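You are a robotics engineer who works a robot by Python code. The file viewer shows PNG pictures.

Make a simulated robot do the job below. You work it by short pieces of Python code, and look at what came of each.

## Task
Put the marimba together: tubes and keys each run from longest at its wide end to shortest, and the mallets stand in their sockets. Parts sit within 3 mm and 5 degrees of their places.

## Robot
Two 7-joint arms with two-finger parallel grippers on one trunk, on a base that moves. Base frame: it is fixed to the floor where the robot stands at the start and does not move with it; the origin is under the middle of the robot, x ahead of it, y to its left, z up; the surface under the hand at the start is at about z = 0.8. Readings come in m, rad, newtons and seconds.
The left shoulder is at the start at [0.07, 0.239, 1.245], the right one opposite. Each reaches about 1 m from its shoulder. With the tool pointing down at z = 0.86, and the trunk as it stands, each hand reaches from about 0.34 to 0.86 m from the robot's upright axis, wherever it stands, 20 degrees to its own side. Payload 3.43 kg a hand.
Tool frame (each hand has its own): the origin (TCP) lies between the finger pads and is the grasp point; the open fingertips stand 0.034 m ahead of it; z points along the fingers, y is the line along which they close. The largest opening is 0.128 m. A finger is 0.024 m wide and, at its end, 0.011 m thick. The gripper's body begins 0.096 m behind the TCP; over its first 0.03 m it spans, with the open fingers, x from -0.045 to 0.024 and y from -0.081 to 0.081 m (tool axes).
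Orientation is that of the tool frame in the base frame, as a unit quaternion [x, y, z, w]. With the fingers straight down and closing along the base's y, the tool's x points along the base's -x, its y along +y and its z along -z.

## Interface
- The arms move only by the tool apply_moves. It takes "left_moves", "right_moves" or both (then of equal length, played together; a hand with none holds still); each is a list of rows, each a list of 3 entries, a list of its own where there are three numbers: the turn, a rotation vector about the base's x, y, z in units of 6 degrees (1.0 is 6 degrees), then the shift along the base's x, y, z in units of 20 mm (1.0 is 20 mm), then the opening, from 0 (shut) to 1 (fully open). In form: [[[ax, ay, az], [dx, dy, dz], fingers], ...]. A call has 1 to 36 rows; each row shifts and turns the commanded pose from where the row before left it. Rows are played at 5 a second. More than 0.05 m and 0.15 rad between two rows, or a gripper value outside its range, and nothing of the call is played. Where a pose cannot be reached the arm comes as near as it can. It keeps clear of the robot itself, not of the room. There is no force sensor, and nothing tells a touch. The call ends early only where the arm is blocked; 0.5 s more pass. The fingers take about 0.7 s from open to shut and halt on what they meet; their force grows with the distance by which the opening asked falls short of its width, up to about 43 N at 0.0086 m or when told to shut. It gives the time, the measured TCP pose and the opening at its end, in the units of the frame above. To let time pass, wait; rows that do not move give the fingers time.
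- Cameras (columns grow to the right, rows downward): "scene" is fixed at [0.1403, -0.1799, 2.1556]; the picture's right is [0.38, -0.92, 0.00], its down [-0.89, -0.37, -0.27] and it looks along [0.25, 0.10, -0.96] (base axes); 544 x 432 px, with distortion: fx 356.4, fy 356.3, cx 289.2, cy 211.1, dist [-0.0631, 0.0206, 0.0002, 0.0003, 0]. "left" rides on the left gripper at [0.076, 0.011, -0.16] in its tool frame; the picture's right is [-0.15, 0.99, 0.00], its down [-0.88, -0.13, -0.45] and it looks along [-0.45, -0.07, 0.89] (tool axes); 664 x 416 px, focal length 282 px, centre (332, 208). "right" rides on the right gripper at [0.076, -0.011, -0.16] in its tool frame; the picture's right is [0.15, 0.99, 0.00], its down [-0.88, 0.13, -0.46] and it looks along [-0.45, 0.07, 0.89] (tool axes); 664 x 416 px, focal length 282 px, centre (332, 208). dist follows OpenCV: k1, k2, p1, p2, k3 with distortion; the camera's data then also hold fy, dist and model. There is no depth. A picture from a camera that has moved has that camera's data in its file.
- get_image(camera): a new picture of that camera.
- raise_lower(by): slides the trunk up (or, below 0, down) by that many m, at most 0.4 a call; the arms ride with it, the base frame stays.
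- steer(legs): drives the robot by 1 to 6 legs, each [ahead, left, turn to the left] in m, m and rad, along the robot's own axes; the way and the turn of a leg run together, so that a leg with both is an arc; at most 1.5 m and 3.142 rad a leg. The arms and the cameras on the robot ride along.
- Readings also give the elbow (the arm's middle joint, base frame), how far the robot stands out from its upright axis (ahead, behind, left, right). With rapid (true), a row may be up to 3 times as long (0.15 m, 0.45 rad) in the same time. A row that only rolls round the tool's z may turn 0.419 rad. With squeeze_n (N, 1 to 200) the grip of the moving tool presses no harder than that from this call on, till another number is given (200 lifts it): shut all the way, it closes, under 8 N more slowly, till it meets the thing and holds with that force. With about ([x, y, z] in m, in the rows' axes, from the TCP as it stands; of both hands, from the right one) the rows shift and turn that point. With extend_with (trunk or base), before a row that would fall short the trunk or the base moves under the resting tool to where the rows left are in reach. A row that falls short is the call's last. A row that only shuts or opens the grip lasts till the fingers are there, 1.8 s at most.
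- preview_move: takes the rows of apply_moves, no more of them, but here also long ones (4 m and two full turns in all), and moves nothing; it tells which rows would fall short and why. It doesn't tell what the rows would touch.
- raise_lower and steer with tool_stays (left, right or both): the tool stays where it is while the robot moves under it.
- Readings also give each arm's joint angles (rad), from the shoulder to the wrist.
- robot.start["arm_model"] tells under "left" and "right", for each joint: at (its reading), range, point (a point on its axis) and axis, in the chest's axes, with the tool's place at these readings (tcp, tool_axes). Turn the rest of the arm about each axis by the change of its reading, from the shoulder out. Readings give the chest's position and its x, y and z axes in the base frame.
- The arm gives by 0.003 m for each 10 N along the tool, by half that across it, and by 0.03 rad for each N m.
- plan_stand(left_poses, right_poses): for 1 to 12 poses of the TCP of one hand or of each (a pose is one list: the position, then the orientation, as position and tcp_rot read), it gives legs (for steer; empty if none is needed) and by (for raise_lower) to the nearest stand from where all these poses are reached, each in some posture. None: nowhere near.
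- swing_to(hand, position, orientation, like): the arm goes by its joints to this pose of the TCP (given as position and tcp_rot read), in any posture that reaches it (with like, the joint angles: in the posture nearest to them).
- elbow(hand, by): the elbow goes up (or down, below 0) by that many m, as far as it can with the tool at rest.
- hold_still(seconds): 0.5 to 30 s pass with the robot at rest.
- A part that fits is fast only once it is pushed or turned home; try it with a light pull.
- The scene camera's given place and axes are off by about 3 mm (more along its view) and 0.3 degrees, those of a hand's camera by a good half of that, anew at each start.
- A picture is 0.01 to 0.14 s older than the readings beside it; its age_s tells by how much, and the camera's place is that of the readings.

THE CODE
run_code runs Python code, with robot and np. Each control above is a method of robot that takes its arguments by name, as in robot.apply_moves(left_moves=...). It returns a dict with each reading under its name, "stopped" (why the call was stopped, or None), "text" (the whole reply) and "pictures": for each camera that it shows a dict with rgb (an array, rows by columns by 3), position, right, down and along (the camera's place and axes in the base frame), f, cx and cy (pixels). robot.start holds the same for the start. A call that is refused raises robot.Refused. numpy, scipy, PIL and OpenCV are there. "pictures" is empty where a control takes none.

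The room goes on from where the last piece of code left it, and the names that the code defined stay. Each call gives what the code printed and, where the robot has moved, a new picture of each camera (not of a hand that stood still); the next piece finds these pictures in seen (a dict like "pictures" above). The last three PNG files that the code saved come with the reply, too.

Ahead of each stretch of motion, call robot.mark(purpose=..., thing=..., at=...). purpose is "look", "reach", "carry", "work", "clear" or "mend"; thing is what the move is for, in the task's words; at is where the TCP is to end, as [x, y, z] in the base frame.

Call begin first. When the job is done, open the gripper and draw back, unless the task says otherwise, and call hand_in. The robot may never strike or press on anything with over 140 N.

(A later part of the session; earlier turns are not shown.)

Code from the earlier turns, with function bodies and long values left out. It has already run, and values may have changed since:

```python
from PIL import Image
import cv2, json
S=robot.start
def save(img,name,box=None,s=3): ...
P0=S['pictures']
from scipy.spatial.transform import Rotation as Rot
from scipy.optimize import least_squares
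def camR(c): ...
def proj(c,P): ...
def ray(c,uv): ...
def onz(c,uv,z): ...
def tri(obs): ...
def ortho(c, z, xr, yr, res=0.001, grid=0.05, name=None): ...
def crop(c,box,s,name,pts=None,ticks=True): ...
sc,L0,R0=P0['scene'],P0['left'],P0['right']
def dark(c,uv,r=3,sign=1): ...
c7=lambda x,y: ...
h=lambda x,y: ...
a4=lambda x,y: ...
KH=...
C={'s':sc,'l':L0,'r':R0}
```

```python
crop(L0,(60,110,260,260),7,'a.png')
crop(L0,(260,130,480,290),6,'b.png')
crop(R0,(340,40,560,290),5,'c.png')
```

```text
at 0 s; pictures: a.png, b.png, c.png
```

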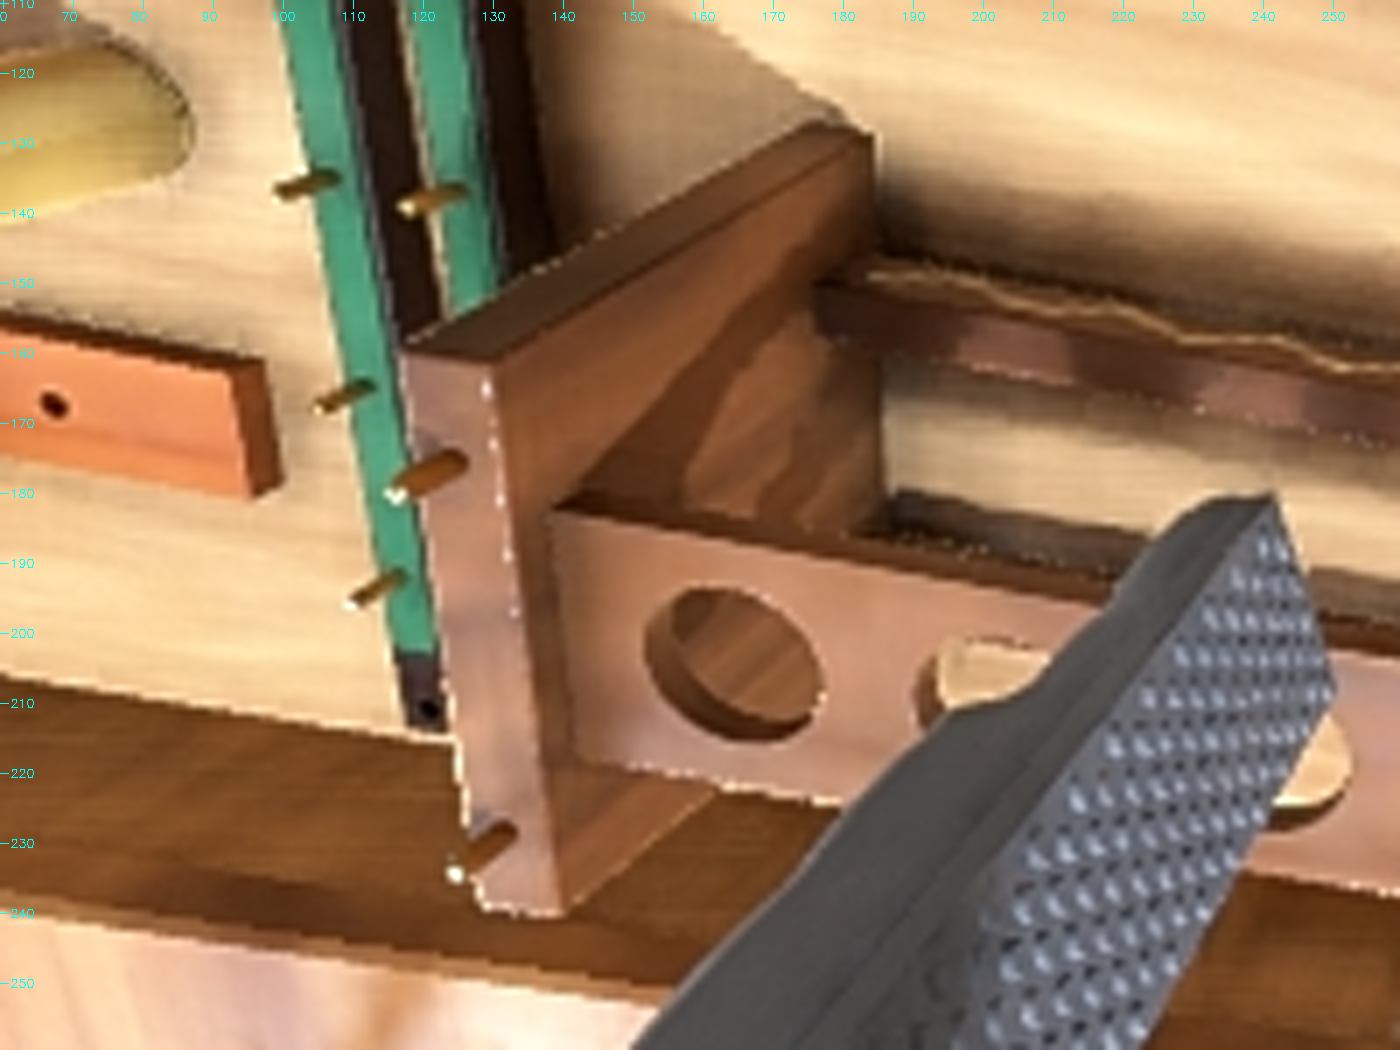

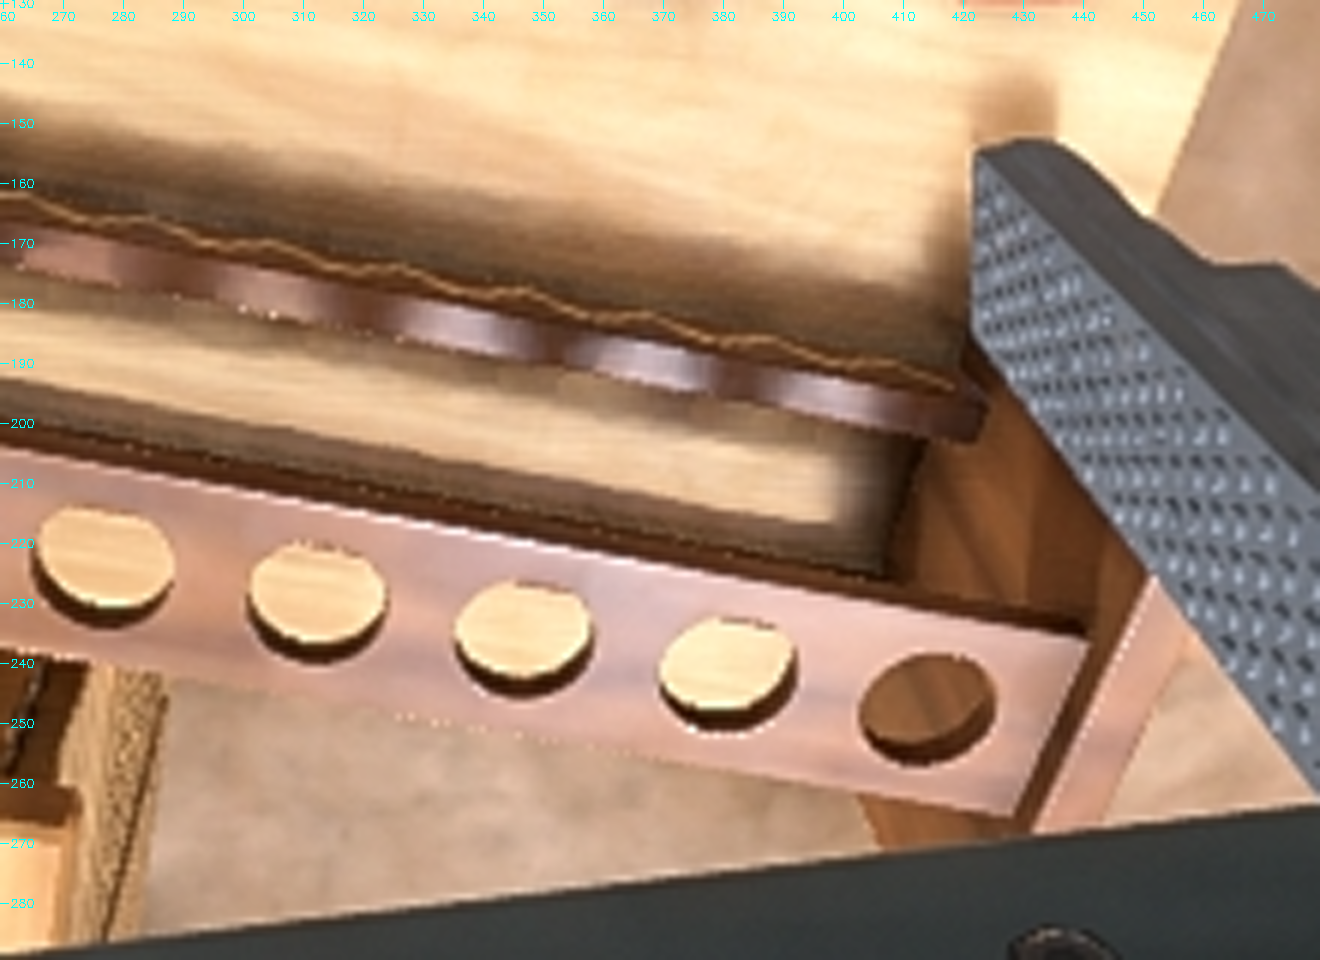

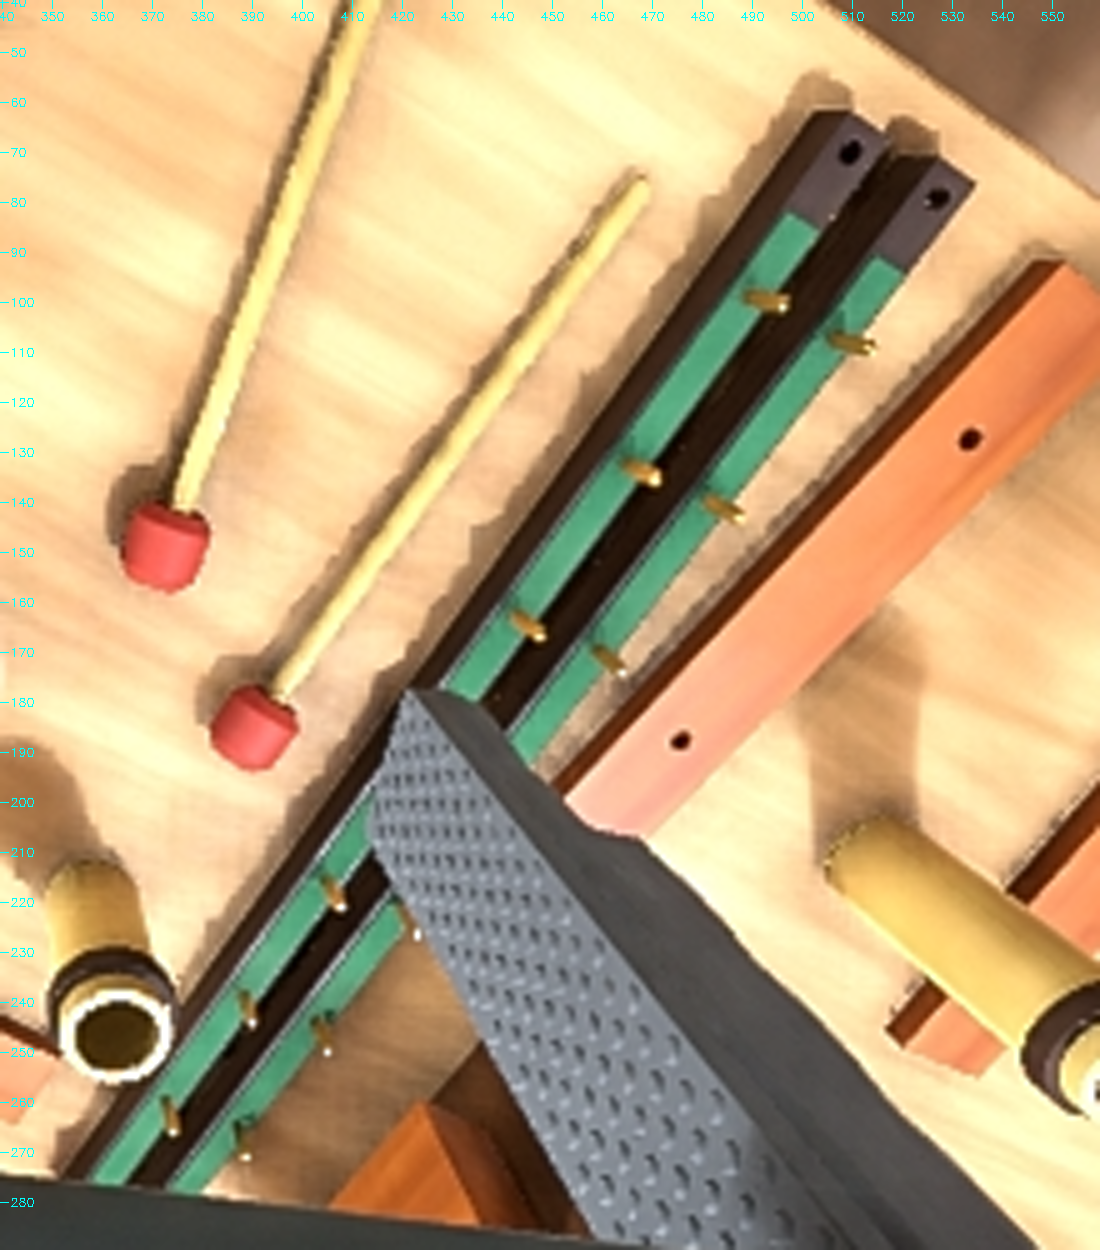

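```python
def T(name,**o):
    p,e=tri([(C[a],np.array(uv,float)) for a,uv in o.items()]); print(name,p,e); return p
T('pin near',l=(124.5,175.5),s=(305,147.3)); T('pin far',l=(131.5,228),s=(320,131.5))
T('h1',l=(164,204.5),s=(303.5,134.3));T('h4',l=(277,223.7),s=(271.3,107.5));T('h5',l=(312,229.7),s=(260.7,99));T('h6',l=(346.5,235.7),s=(250.5,90.3))
T('corner top',l=(117,159),s=(302,153));T('corner bot',l=(176,127),s=(299,171))
T('t1 top',l=h(445,155),s=(262.5,167.5),r=h(1421,633))
T('t2 top',l=h(74,339),s=(339.8,186),r=h(908,614))
T('t3 top',s=a4(831,720),r=h(815,438))
T('t4 top',s=(334.5,271),r=h(835,38))
T('m1 head',s=a4(723,669),r=h(977,463),l=h(170,181))
T('m2 head',s=a4(743,741),r=h(932,373),l=h(48,88))
T('m1 tail',s=a4(580,812),r=(467.5,76))
T('m2 tail',s=a4(638,920),r=h(1060,20))
for z in (0.95,0.96,0.97):
  print(z,[onz(L0,uv,z) for uv in [(164,204.5),(277,223.7),(312,229.7),(346.5,235.7),(380.5,241.5),(414,247.5)]])
print('rails');
for z in (0.815,0.82):
  print([onz(R0,uv,z)[:2] for uv in [(509.3,69.8),(490,99),(465.5,133),(443.5,164),(405,215.5),(388,239),(373,260)]])
  print([onz(R0,uv,z)[:2] for uv in [(526.7,79),(507,107),(482,140),(459.5,170),(403.5,243.5),(388,265)]])
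  print([onz(L0,uv,z)[:2] for uv in [(120.5,210.5),(116,192),(111.7,164.7),(106.7,134.7),(125,137)]])
ortho(R0,0.82,(0.3,0.8),(-0.4,0.1),0.0004,0.05,'a.png')
ortho(L0,0.95,(0.55,0.9),(-0.1,0.5),0.0004,0.05,'b.png')
ortho(sc,0.97,(0.55,0.95),(-0.1,0.5),0.0004,0.05,'c.png')
```

```text
pin near [ 0.6942 -0.0123  0.9666] [[0.0, -0.1], [0.0, 0.0]]
pin far [ 0.7737 -0.04    0.9688] [[0.0, 0.3], [-0.0, 0.1]]
h1 [0.7478 0.0143 0.9548] [[0.0, -0.5], [0.1, -0.2]]
h4 [0.8064 0.1714 0.9532] [[0.0, 0.2], [-0.0, 0.1]]
h5 [0.8234 0.2234 0.9559] [[0.1, 0.3], [-0.0, 0.2]]
h6 [0.8419 0.2751 0.9578] [[0.2, 0.8], [-0.1, 0.4]]
corner top [ 0.67   -0.0109  0.9663] [[0.0, -0.8], [0.2, -0.2]]
corner bot [ 0.6606 -0.0068  0.8082] [[0.0, -0.1], [0.0, 0.0]]
t1 top [0.5699 0.1025 0.9376] [[1.9, -1.7], [0.6, 0.8], [0.5, 2.6]]
t2 top [ 0.6295 -0.1852  0.8921] [[1.2, -0.7], [0.6, 0.7], [1.1, 1.7]]
t3 top [ 0.5506 -0.26    0.7923] [[0.4, -0.2], [0.7, -0.7]]
t4 top [ 0.3257 -0.2784  0.8912] [[0.7, 0.5], [2.3, 1.1]]
m1 head [ 0.549  -0.1444  0.813 ] [[0.4, 0.7], [0.7, 1.6], [0.7, -0.6]]
m2 head [ 0.4894 -0.1891  0.8143] [[0.7, 0.5], [1.1, 1.3], [0.5, -0.7]]
m1 tail [ 0.3636 -0.0686  0.8031] [[0.1, 1.1], [0.6, 2.9]]
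m2 tail [ 0.2903 -0.1598  0.8082] [[0.5, 0.8], [1.5, 2.1]]
0.95 [array([0.7505, 0.0105, 0.95  ]), array([0.8077, 0.1705, 0.95  ]), array([0.8264, 0.2224, 0.95  ]), array([0.8453, 0.2747, 0.95  ]), array([0.8642, 0.3274, 0.95  ]), array([0.8838, 0.3805, 0.95  ])]
0.96 [array([0.7466, 0.0178, 0.96  ]), array([0.8023, 0.1736, 0.96  ]), array([0.8205, 0.2241, 0.96  ]), array([0.8389, 0.275 , 0.96  ]), array([0.8573, 0.3263, 0.96  ]), array([0.8764, 0.378 , 0.96  ])]
0.97 [array([0.7427, 0.0251, 0.97  ]), array([0.7969, 0.1767, 0.97  ]), array([0.8145, 0.2258, 0.97  ]), array([0.8325, 0.2753, 0.97  ]), array([0.8504, 0.3253, 0.97  ]), array([0.8689, 0.3755, 0.97  ])]
rails
[array([ 0.3436, -0.0189]), array([ 0.3857, -0.0308]), array([ 0.4402, -0.0493]), array([ 0.4952, -0.0675]), array([ 0.6009, -0.1058]), array([ 0.6559, -0.1247]), array([ 0.7094, -0.1427])]
[array([0.3514, 0.0118]), array([ 0.3929, -0.0003]), array([ 0.447 , -0.0188]), array([ 0.5014, -0.0371]), array([ 0.6617, -0.0924]), array([ 0.7173, -0.1099])]
[array([ 0.8035, -0.1824]), array([ 0.7632, -0.1712]), array([ 0.7089, -0.1515]), array([ 0.6547, -0.1324]), array([ 0.6634, -0.1016])]
[array([ 0.3439, -0.0217]), array([ 0.3856, -0.0335]), array([ 0.4395, -0.0518]), array([ 0.4939, -0.0698]), array([ 0.5985, -0.1077]), array([ 0.6529, -0.1264]), array([ 0.7058, -0.1442])]
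[array([0.3516, 0.0087]), array([ 0.3927, -0.0033]), array([ 0.4462, -0.0216]), array([ 0.5001, -0.0397]), array([ 0.6586, -0.0944]), array([ 0.7135, -0.1117])]
[array([ 0.8015, -0.1778]), array([ 0.7616, -0.1667]), array([ 0.7079, -0.1472]), array([ 0.6541, -0.1283]), array([ 0.6628, -0.0978])]
at 0 s; pictures: a.png, b.png, c.png
```

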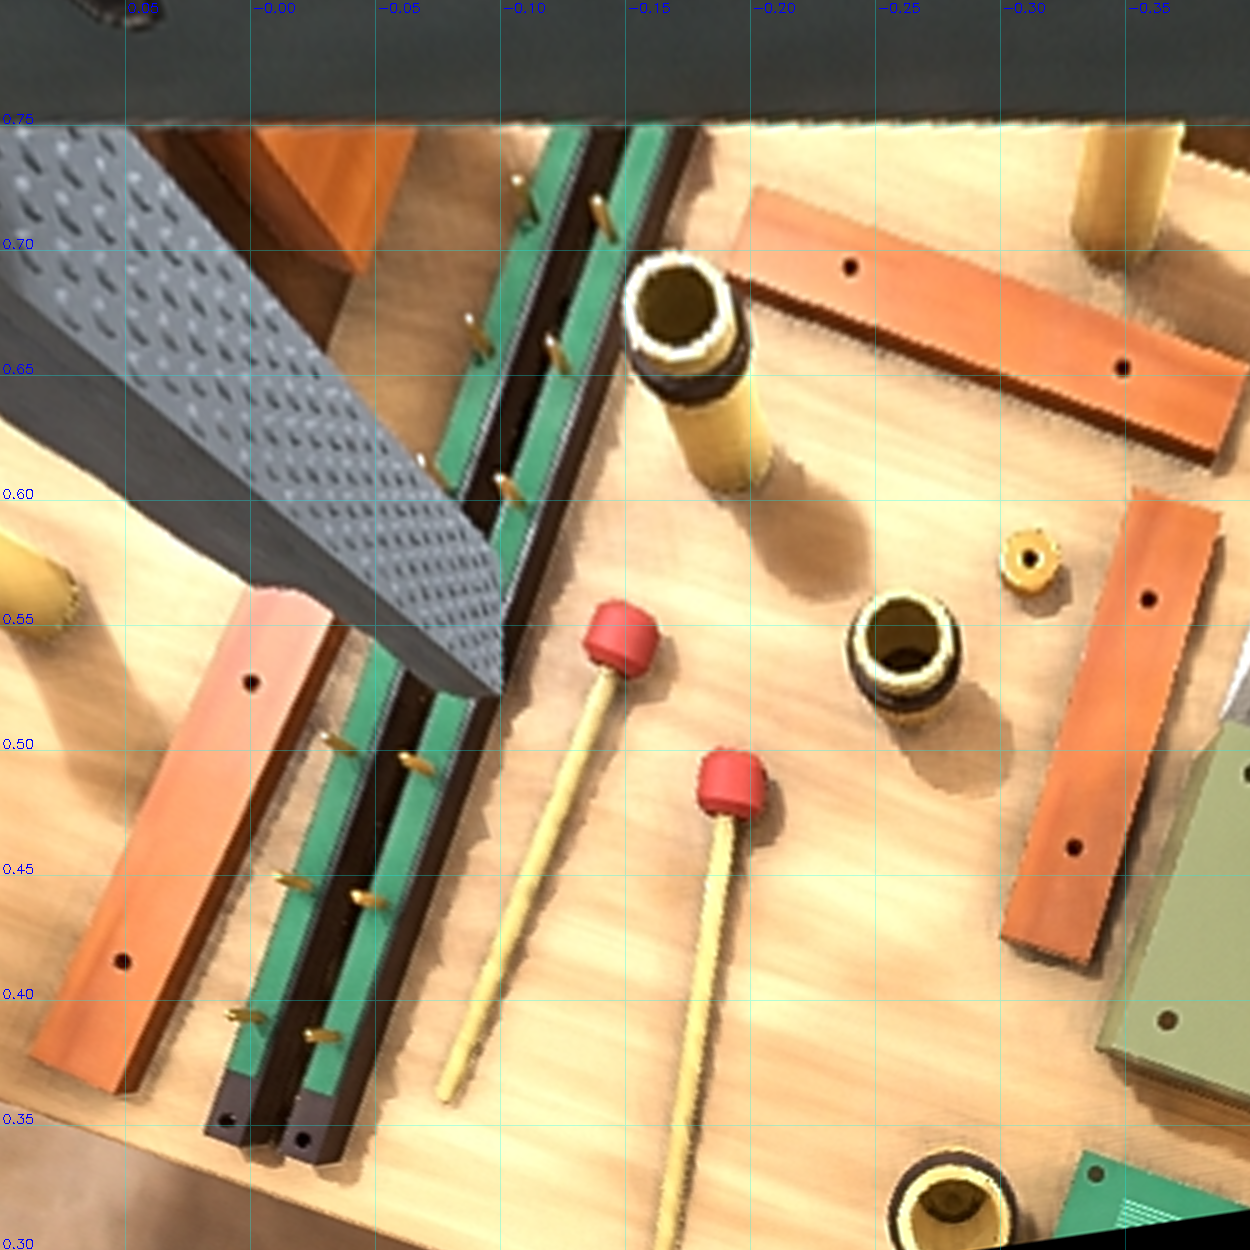

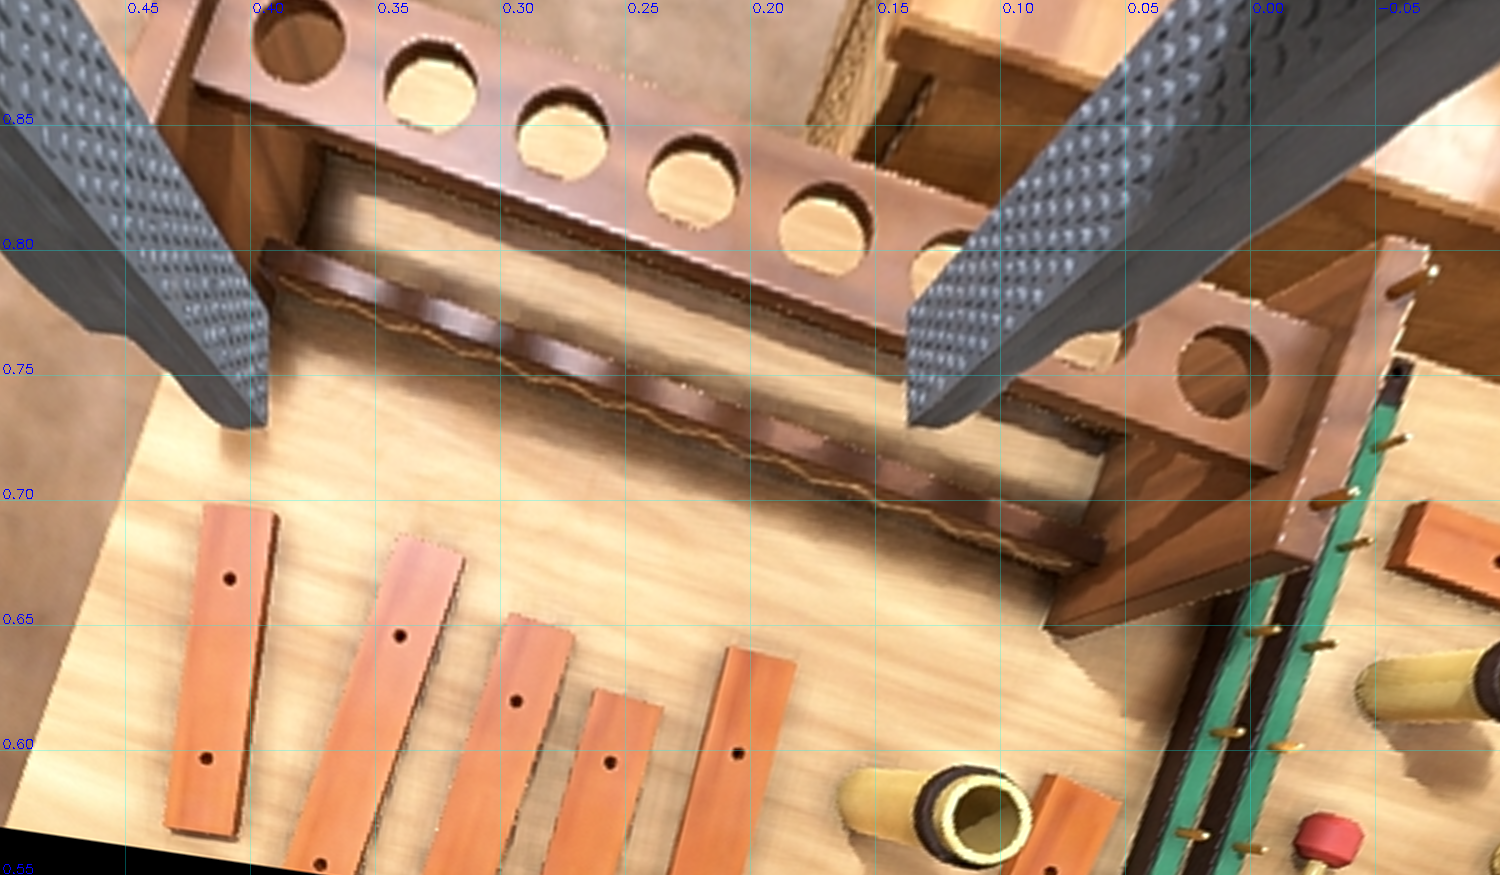

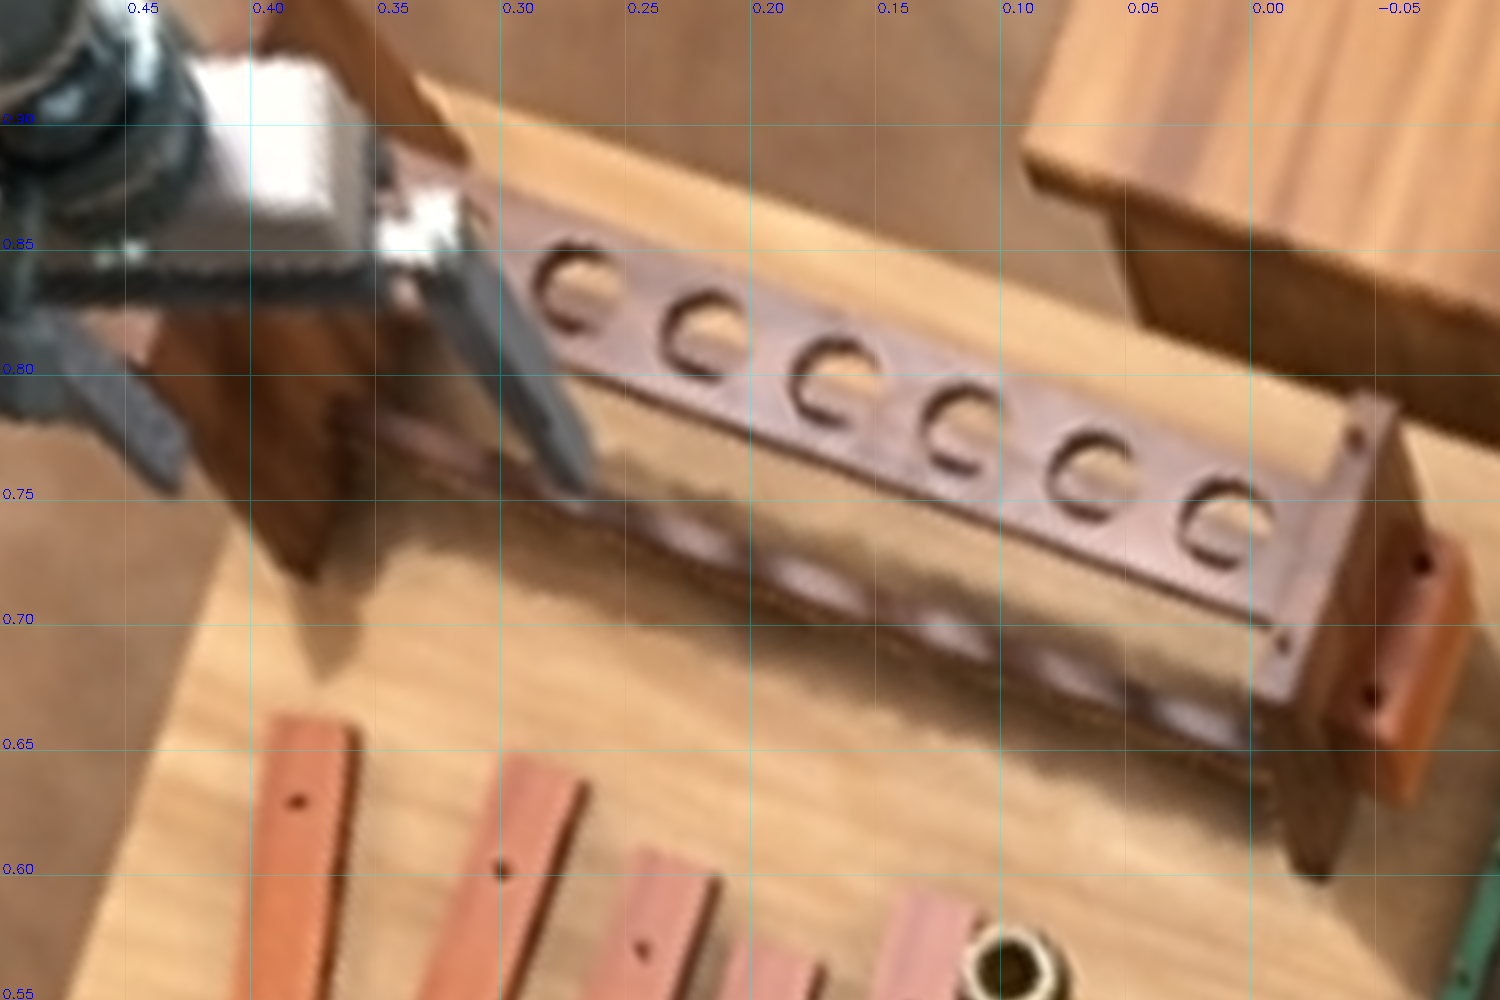

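```python
crop(L0,(0,20,250,220),6,'a.png')
crop(R0,(240,140,400,280),9,'b.png')
crop(R0,(480,170,620,290),9,'c.png')
```

```text
at 0 s; pictures: a.png, b.png, c.png
```

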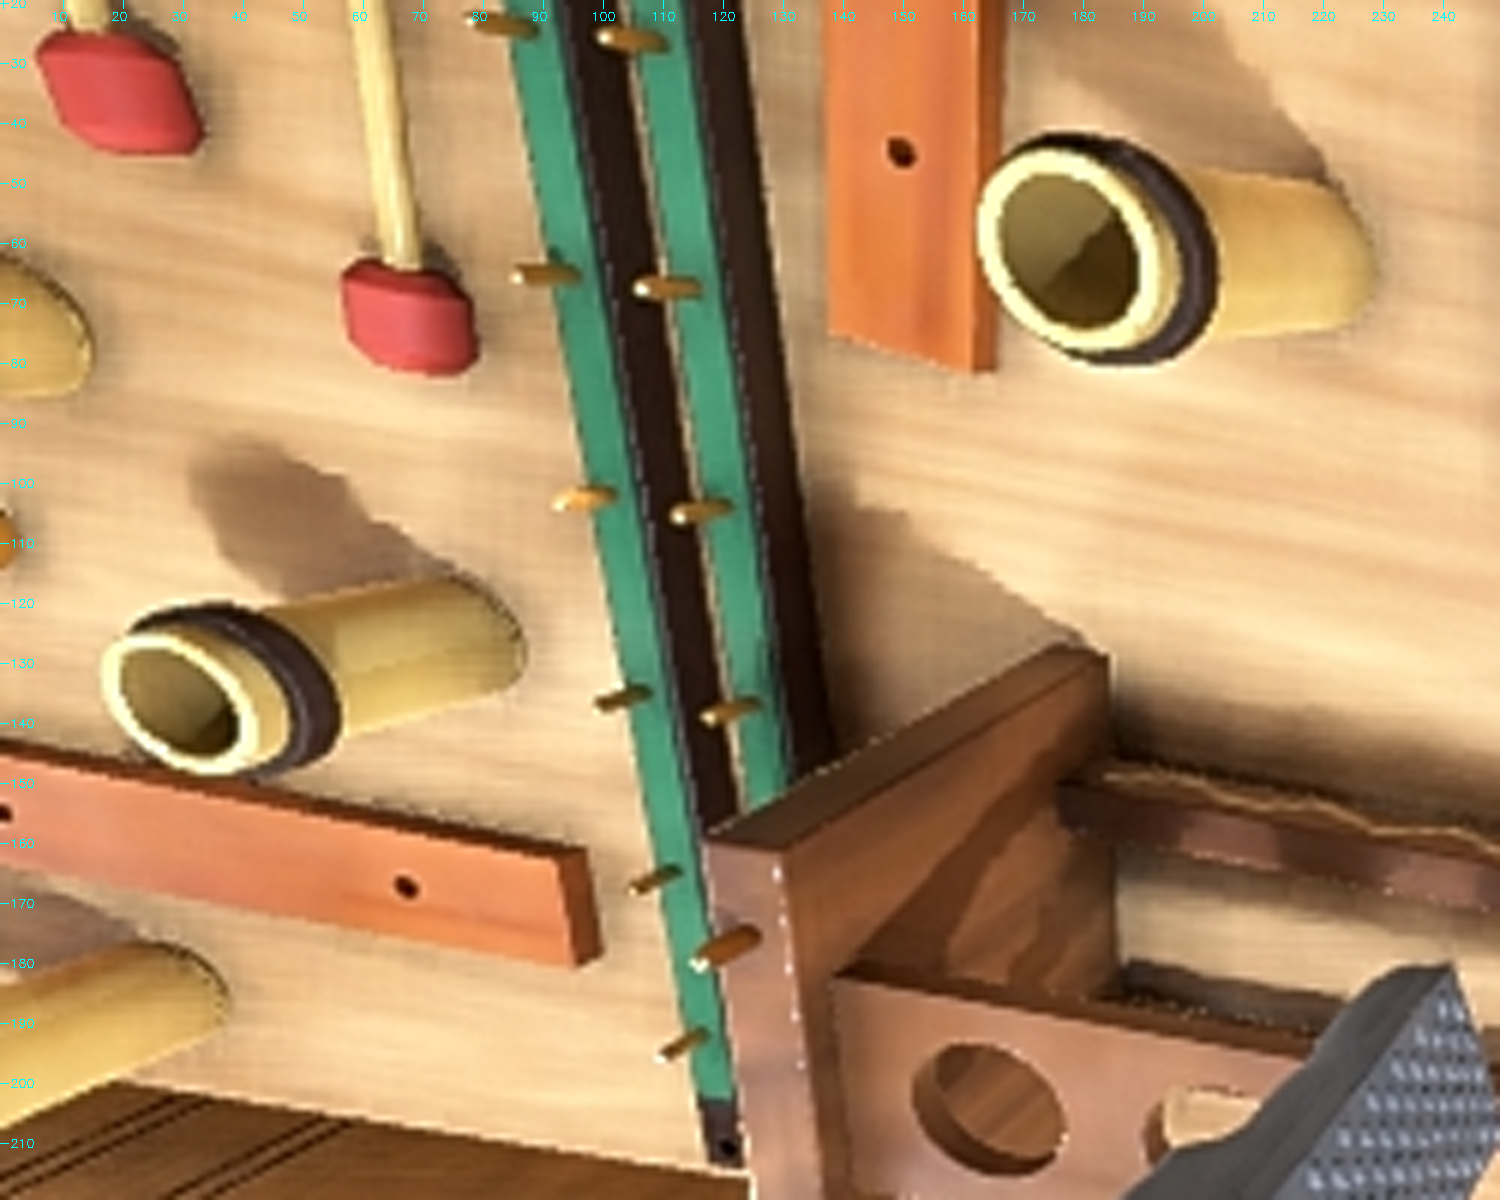

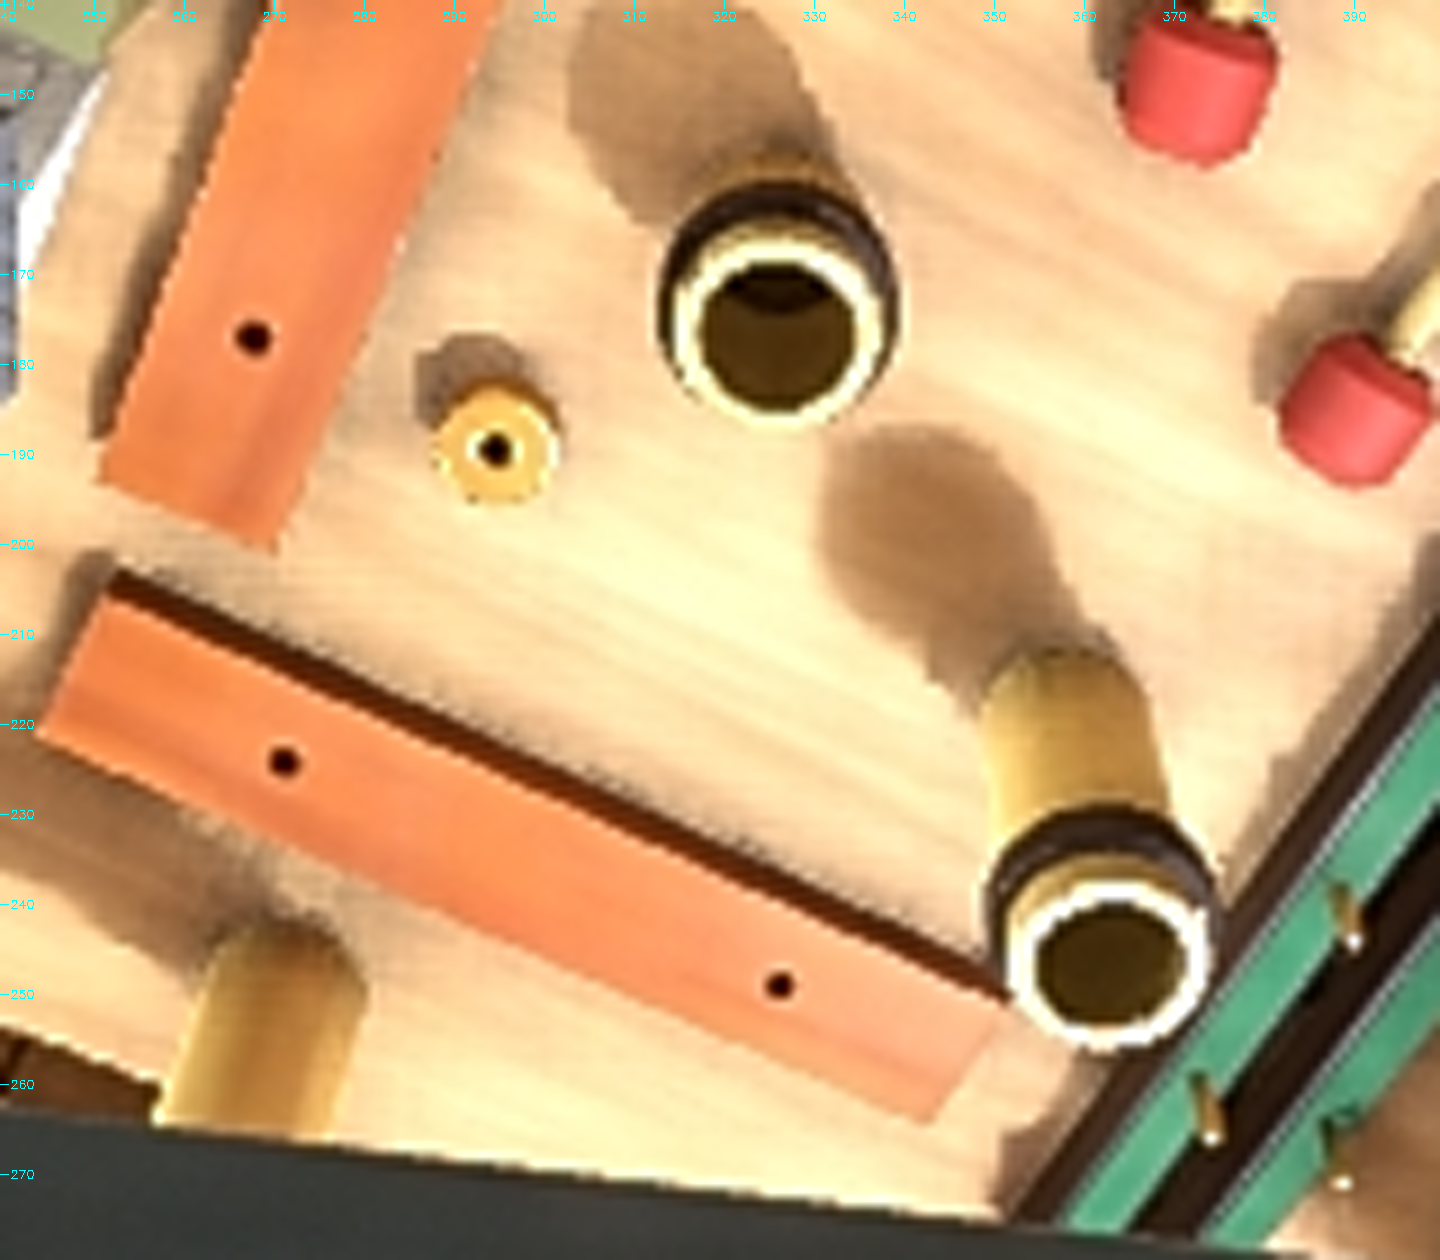

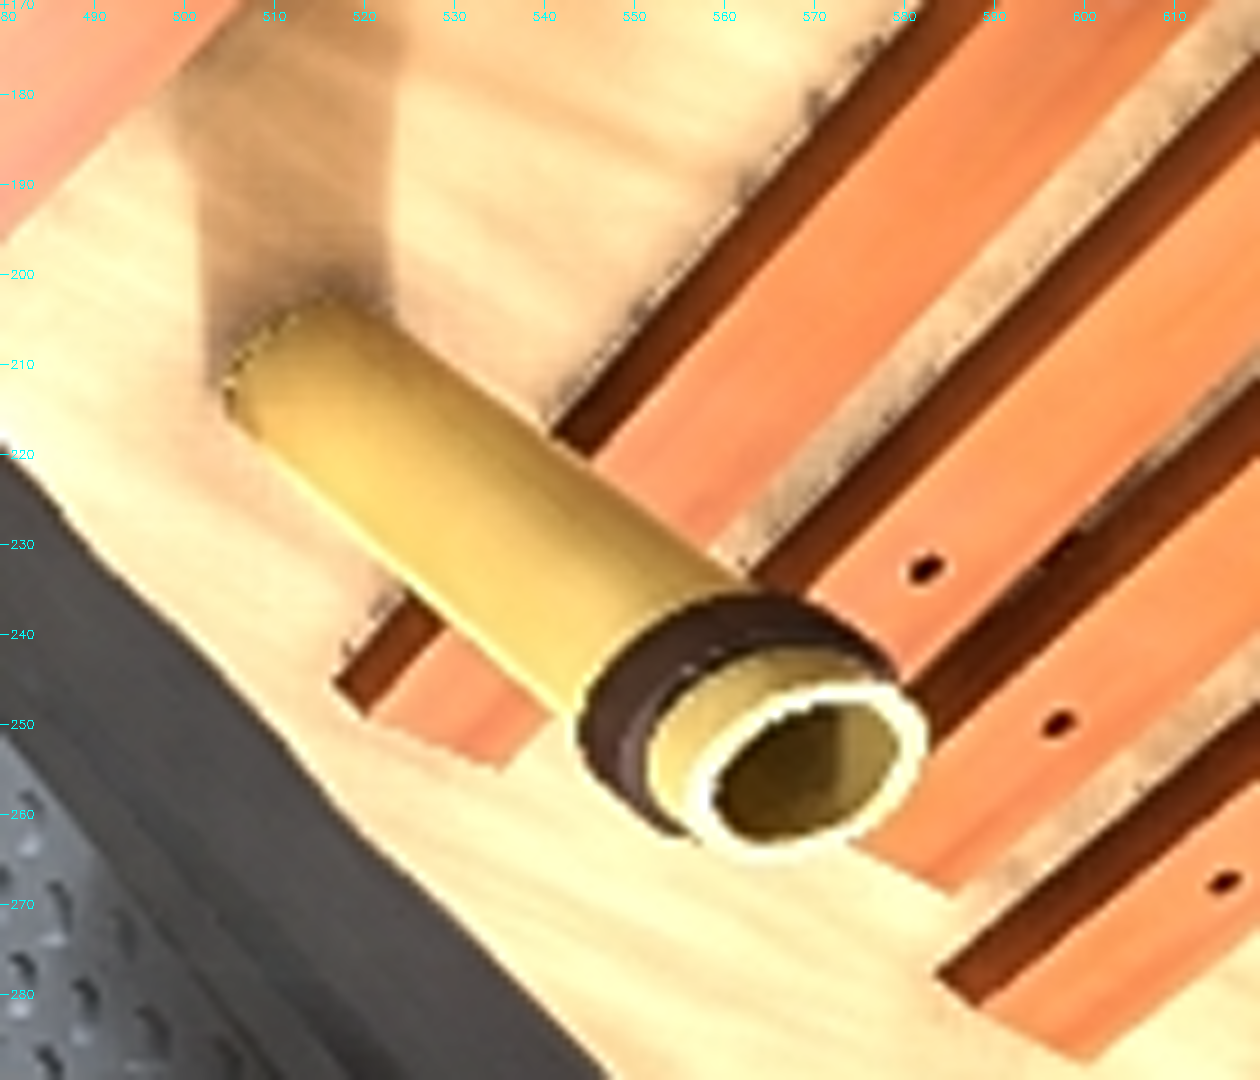

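```python
from scipy.ndimage import map_coordinates
def adj(c,x):
    # x: shift (cam axes) and rotation (cam axes)
    R=camR(c); d=dict(c); d['position']=c['position']+np.asarray(x[:3])@R
    R2=(R.T@Rot.from_rotvec(x[3:6]).as_matrix()).T
    d['right'],d['down'],d['along']=R2; return d
OB=[];names=[]
for k,hs in KH.items():
    for i,o in enumerate(hs):
        if len(o)>1:
            names.append(k+str(i))
            for a,uv in o.items(): OB.append((len(names)-1,a,dark(C[a],uv,2 if a=='s' else 4),0.25))
nk=len(names)
extra={'t1':dict(l=(177.7,61.2),s=(262.5,167.5),r=(569,255.3)),'t2':dict(l=(29,136.3),s=(339.8,186),r=(362.7,246.5)),
'pn':dict(l=(124.5,175.5),s=(305,147.3)),'pf':dict(l=(131.5,228),s=(320,131.5)),'h1':dict(l=(164,204.5),s=(303.5,134.3)),'h4':dict(l=(277,223.7),s=(271.3,107.5)),'h5':dict(l=(312,229.7),s=(260.7,99)),'h6':dict(l=(346.5,235.7),s=(250.5,90.3))}
for k,o in extra.items():
    names.append(k)
    for a,uv in o.items(): OB.append((len(names)-1,a,np.array(uv),0.5))
X0=np.array([tri([(C[a],uv) for j,a,uv,s in OB if j==i])[0] for i in range(len(names))])
def res(x):
    cs={a:adj(C[a],x[6*i:6*i+6]) for i,a in enumerate('slr')}
    X=x[19:].reshape(-1,3); r=[]
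    for j,a,uv,s in OB: r+=list((proj(cs[a],X[j])-uv)/s)
    r+=list((X[:nk,2]-x[18])/0.0003)
    r+=list(x[:6]/np.array([.003,.003,.005,.005,.005,.005]))
    for i in (1,2): r+=list(x[6*i:6*i+6]/np.array([.002,.002,.002,.0035,.0035,.0035]))
    return np.array(r)
s=least_squares(res,np.r_[np.zeros(18),0.81,X0.ravel()])
print(s.cost,s.x[:18].reshape(3,6),s.x[18]); 
for n,p in zip(names,s.x[19:].reshape(-1,3)): print(n,p)
CAL={'scene':s.x[:6],'left':s.x[6:12],'right':s.x[12:18]}
Ca={a:adj(C[a],s.x[6*i:6*i+6]) for i,a in enumerate('slr')}
def circ(c0,r,n=48,a0=0,a1=2*np.pi):
    a=np.linspace(a0,a1,n,endpoint=False); return np.array(c0)+r*np.stack([np.cos(a),np.sin(a),0*a],-1)
def overlay(c,curves,box,s,name):
    im=crop(c,box,s,name)
    for cv in curves:
        for u,v in proj(c,cv):
            cv2.circle(im,(int(round((u-box[0]+.5)*s-.5)),int(round((v-box[1]+.5)*s-.5))),1,(0,255,0),-1)
    Image.fromarray(im).save(name)
def tubecurves(x,y,zt,z0=0.8,ro=.017,ri=.013,rc=.021,d1=.008,d2=.016):
    return [circ([x,y,zt],ro),circ([x,y,zt],ri),circ([x,y,zt-d1],rc),circ([x,y,zt-d2],rc),circ([x,y,z0],ro)]
X=dict(zip(names,s.x[19:].reshape(-1,3)))
overlay(Ca['l'],tubecurves(*X['t1'])+tubecurves(*X['t2']),(0,20,250,170),6,'a.png')
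overlay(Ca['r'],tubecurves(*X['t1'])+tubecurves(*X['t2']),(330,180,600,280),6,'b.png')
```

```text
4.699322079995641 [[ 0.0007  0.0003 -0.0017 -0.0016  0.0008 -0.0011]
 [-0.0001 -0.0008  0.0004  0.0009  0.0014  0.0013]
 [ 0.0003  0.0009 -0.0001 -0.0017  0.0018  0.0022]] 0.8124124878426751
A0 [0.6917 0.4529 0.8124]
A1 [0.5941 0.4657 0.8124]
B0 [0.6607 0.3601 0.8124]
B1 [0.5363 0.4035 0.8124]
C0 [0.6251 0.2969 0.8124]
C1 [0.5188 0.3323 0.8125]
D0 [0.5918 0.2457 0.8124]
D1 [0.5035 0.2717 0.8124]
E0 [0.5967 0.1762 0.8124]
E1 [0.4626 0.2119 0.8124]
F0 [0.5318 0.0064 0.8125]
F1 [0.418  0.0592 0.8124]
G0 [ 0.7006 -0.238   0.8124]
t1 [0.5702 0.1025 0.9408]
t2 [ 0.6304 -0.1859  0.8926]
pn [ 0.694  -0.0139  0.9627]
pf [ 0.7737 -0.0416  0.9648]
h1 [0.7486 0.0128 0.9509]
h4 [0.8074 0.1708 0.9481]
h5 [0.8248 0.2232 0.9504]
h6 [0.8434 0.2753 0.9515]
at 0 s; pictures: a.png, b.png
```

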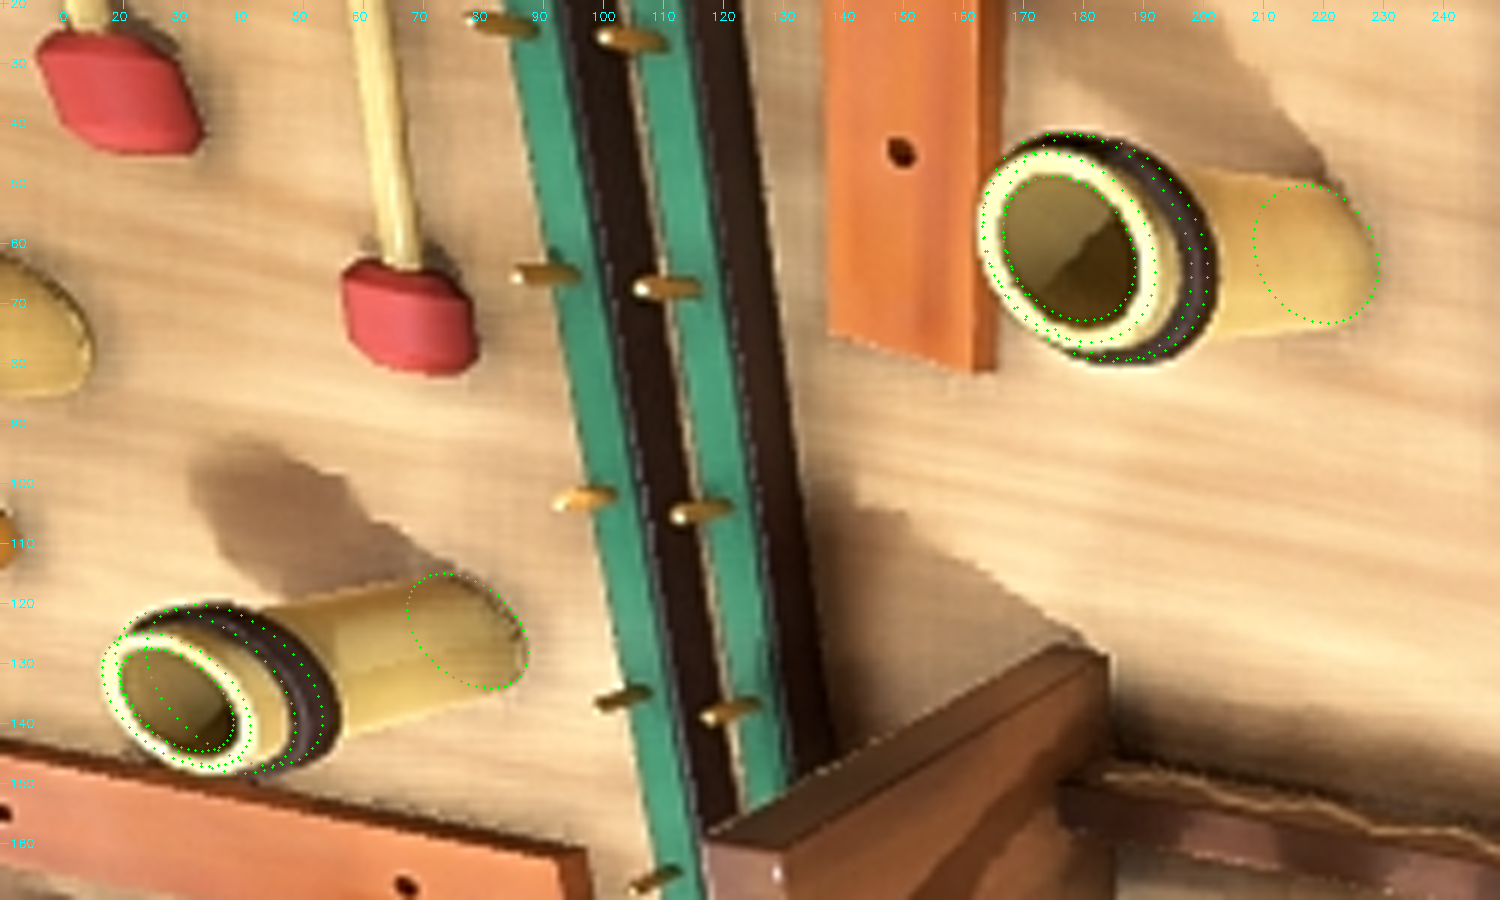

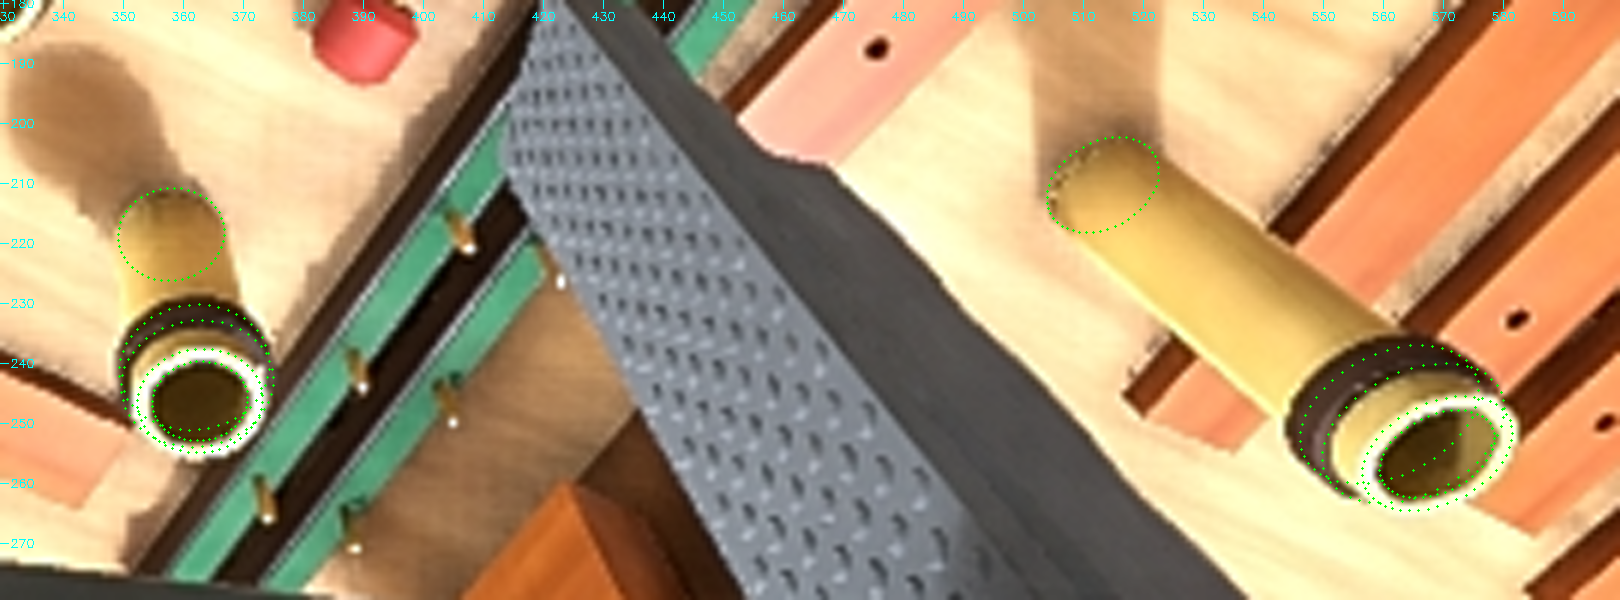

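```python
def circ_res(c,uvs,ctr,r):
    # residual in m of pixels lying on horizontal circle
    return [np.linalg.norm(onz(c,uv,ctr[2])[:2]-ctr[:2])-r for uv in uvs]
ZT=0.8015
def fit_tube(x0,tops=[],bots=[],rims=[]):
    def f(x):
        r=[]
        for c,uv,sg in tops: r+=list((proj(c,x)-uv)/sg)
        for c,uvs in bots: r+=list(np.array(circ_res(c,uvs,np.array([x[0],x[1],ZT]),.017))/0.001)
        for c,uvs,rad,dz in rims: r+=list(np.array(circ_res(c,uvs,x-[0,0,dz],rad))/0.001)
        return r
    s=least_squares(f,x0); return s.x,s.cost
print('t3',fit_tube([.53,-.26,.87],[(Ca['r'],(325.8,176.7),.3),(Ca['s'],a4(831,720),1)],[(Ca['r'],[(326,156.3),(319,159.5),(333,159.5)]),(Ca['l'],[(15,78),(11,69),(4,63.5),(12,83.5)])]))
print('t5',fit_tube([.72,-.34,.92],[(Ca['s'],a4(1001,551),.3)],[(Ca['r'],[(271,241.5),(264,245),(278,245),(280,249)]),(Ca['l'],[(37.5,185),(33,179.5),(26,176.5),(36,189.5)])]))
crop(Ca['r'],(300,0,370,50),14,'a.png')
crop(sc,(375,320,440,380),16,'b.png')
for n,uv in dict(t4=(334.3,270.8),t6=(391,336),t7=(408.7,353.3),t8=(422.7,365)).items(): print(n,[onz(Ca['s'],uv,z)[:2] for z in (.87,.9,.93)])
AM=S['arm_model']
def fk(side,q,full=False):
    m=AM[side]; R=np.eye(3); t=np.zeros(3); pts=[]
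    for i in range(7):
        a=np.array(m['axis'][i]);a=a/np.linalg.norm(a);p=np.array(m['point'][i])
        pts.append(R@p+t)
        Ri=Rot.from_rotvec(a*(q[i]-m['at'][i])).as_matrix()
        t=t+R@(p-Ri@p); R=R@Ri
    P=R@np.array(m['tcp'])+t; Rt=R@np.array(m['tool_axes']).T
    return (P,Rt,pts) if full else (P,Rt)
def ik(side,P,R,q0=None,w=0.002):
    m=AM[side]; q0=np.array(m['at'] if q0 is None else q0); lo,hi=np.array(m['range']).T
    q0=np.clip(q0,lo+1e-3,hi-1e-3)
    def f(q):
        p,r=fk(side,q); return np.r_[p-P,0.3*Rot.from_matrix(r@R.T).as_rotvec(),w*(q-q0)]
    s=least_squares(f,q0,bounds=(lo,hi)); return s.x,np.linalg.norm(s.fun[:6])
def Rdown(yaw):  # yaw=0: tool x along -x
    return Rot.from_euler('z',yaw).as_matrix()@np.diag([-1.,1,-1])
print(fk('left',AM['left']['at']))
```

```text
t3 (array([ 0.5335, -0.2609,  0.8545]), np.float64(1.1570411105780445))
t5 (array([ 0.7233, -0.3465,  0.919 ]), np.float64(2.906199700480625))
t4 [array([ 0.3283, -0.2792]), array([ 0.3239, -0.2769]), array([ 0.3195, -0.2746])]
t6 [array([ 0.1933, -0.5409]), array([ 0.1921, -0.5325]), array([ 0.1908, -0.5241])]
t7 [array([ 0.1624, -0.616 ]), array([ 0.1618, -0.6058]), array([ 0.1613, -0.5957])]
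t8 [array([ 0.1443, -0.6726]), array([ 0.1442, -0.6612]), array([ 0.1441, -0.6497])]
(array([ 0.6662,  0.2766, -0.0701]), array([[-1.    , -0.001 ,  0.0075],
       [-0.001 ,  1.    , -0.0001],
       [-0.0075, -0.0001, -1.    ]]))
at 0 s; pictures: a.png, b.png
```

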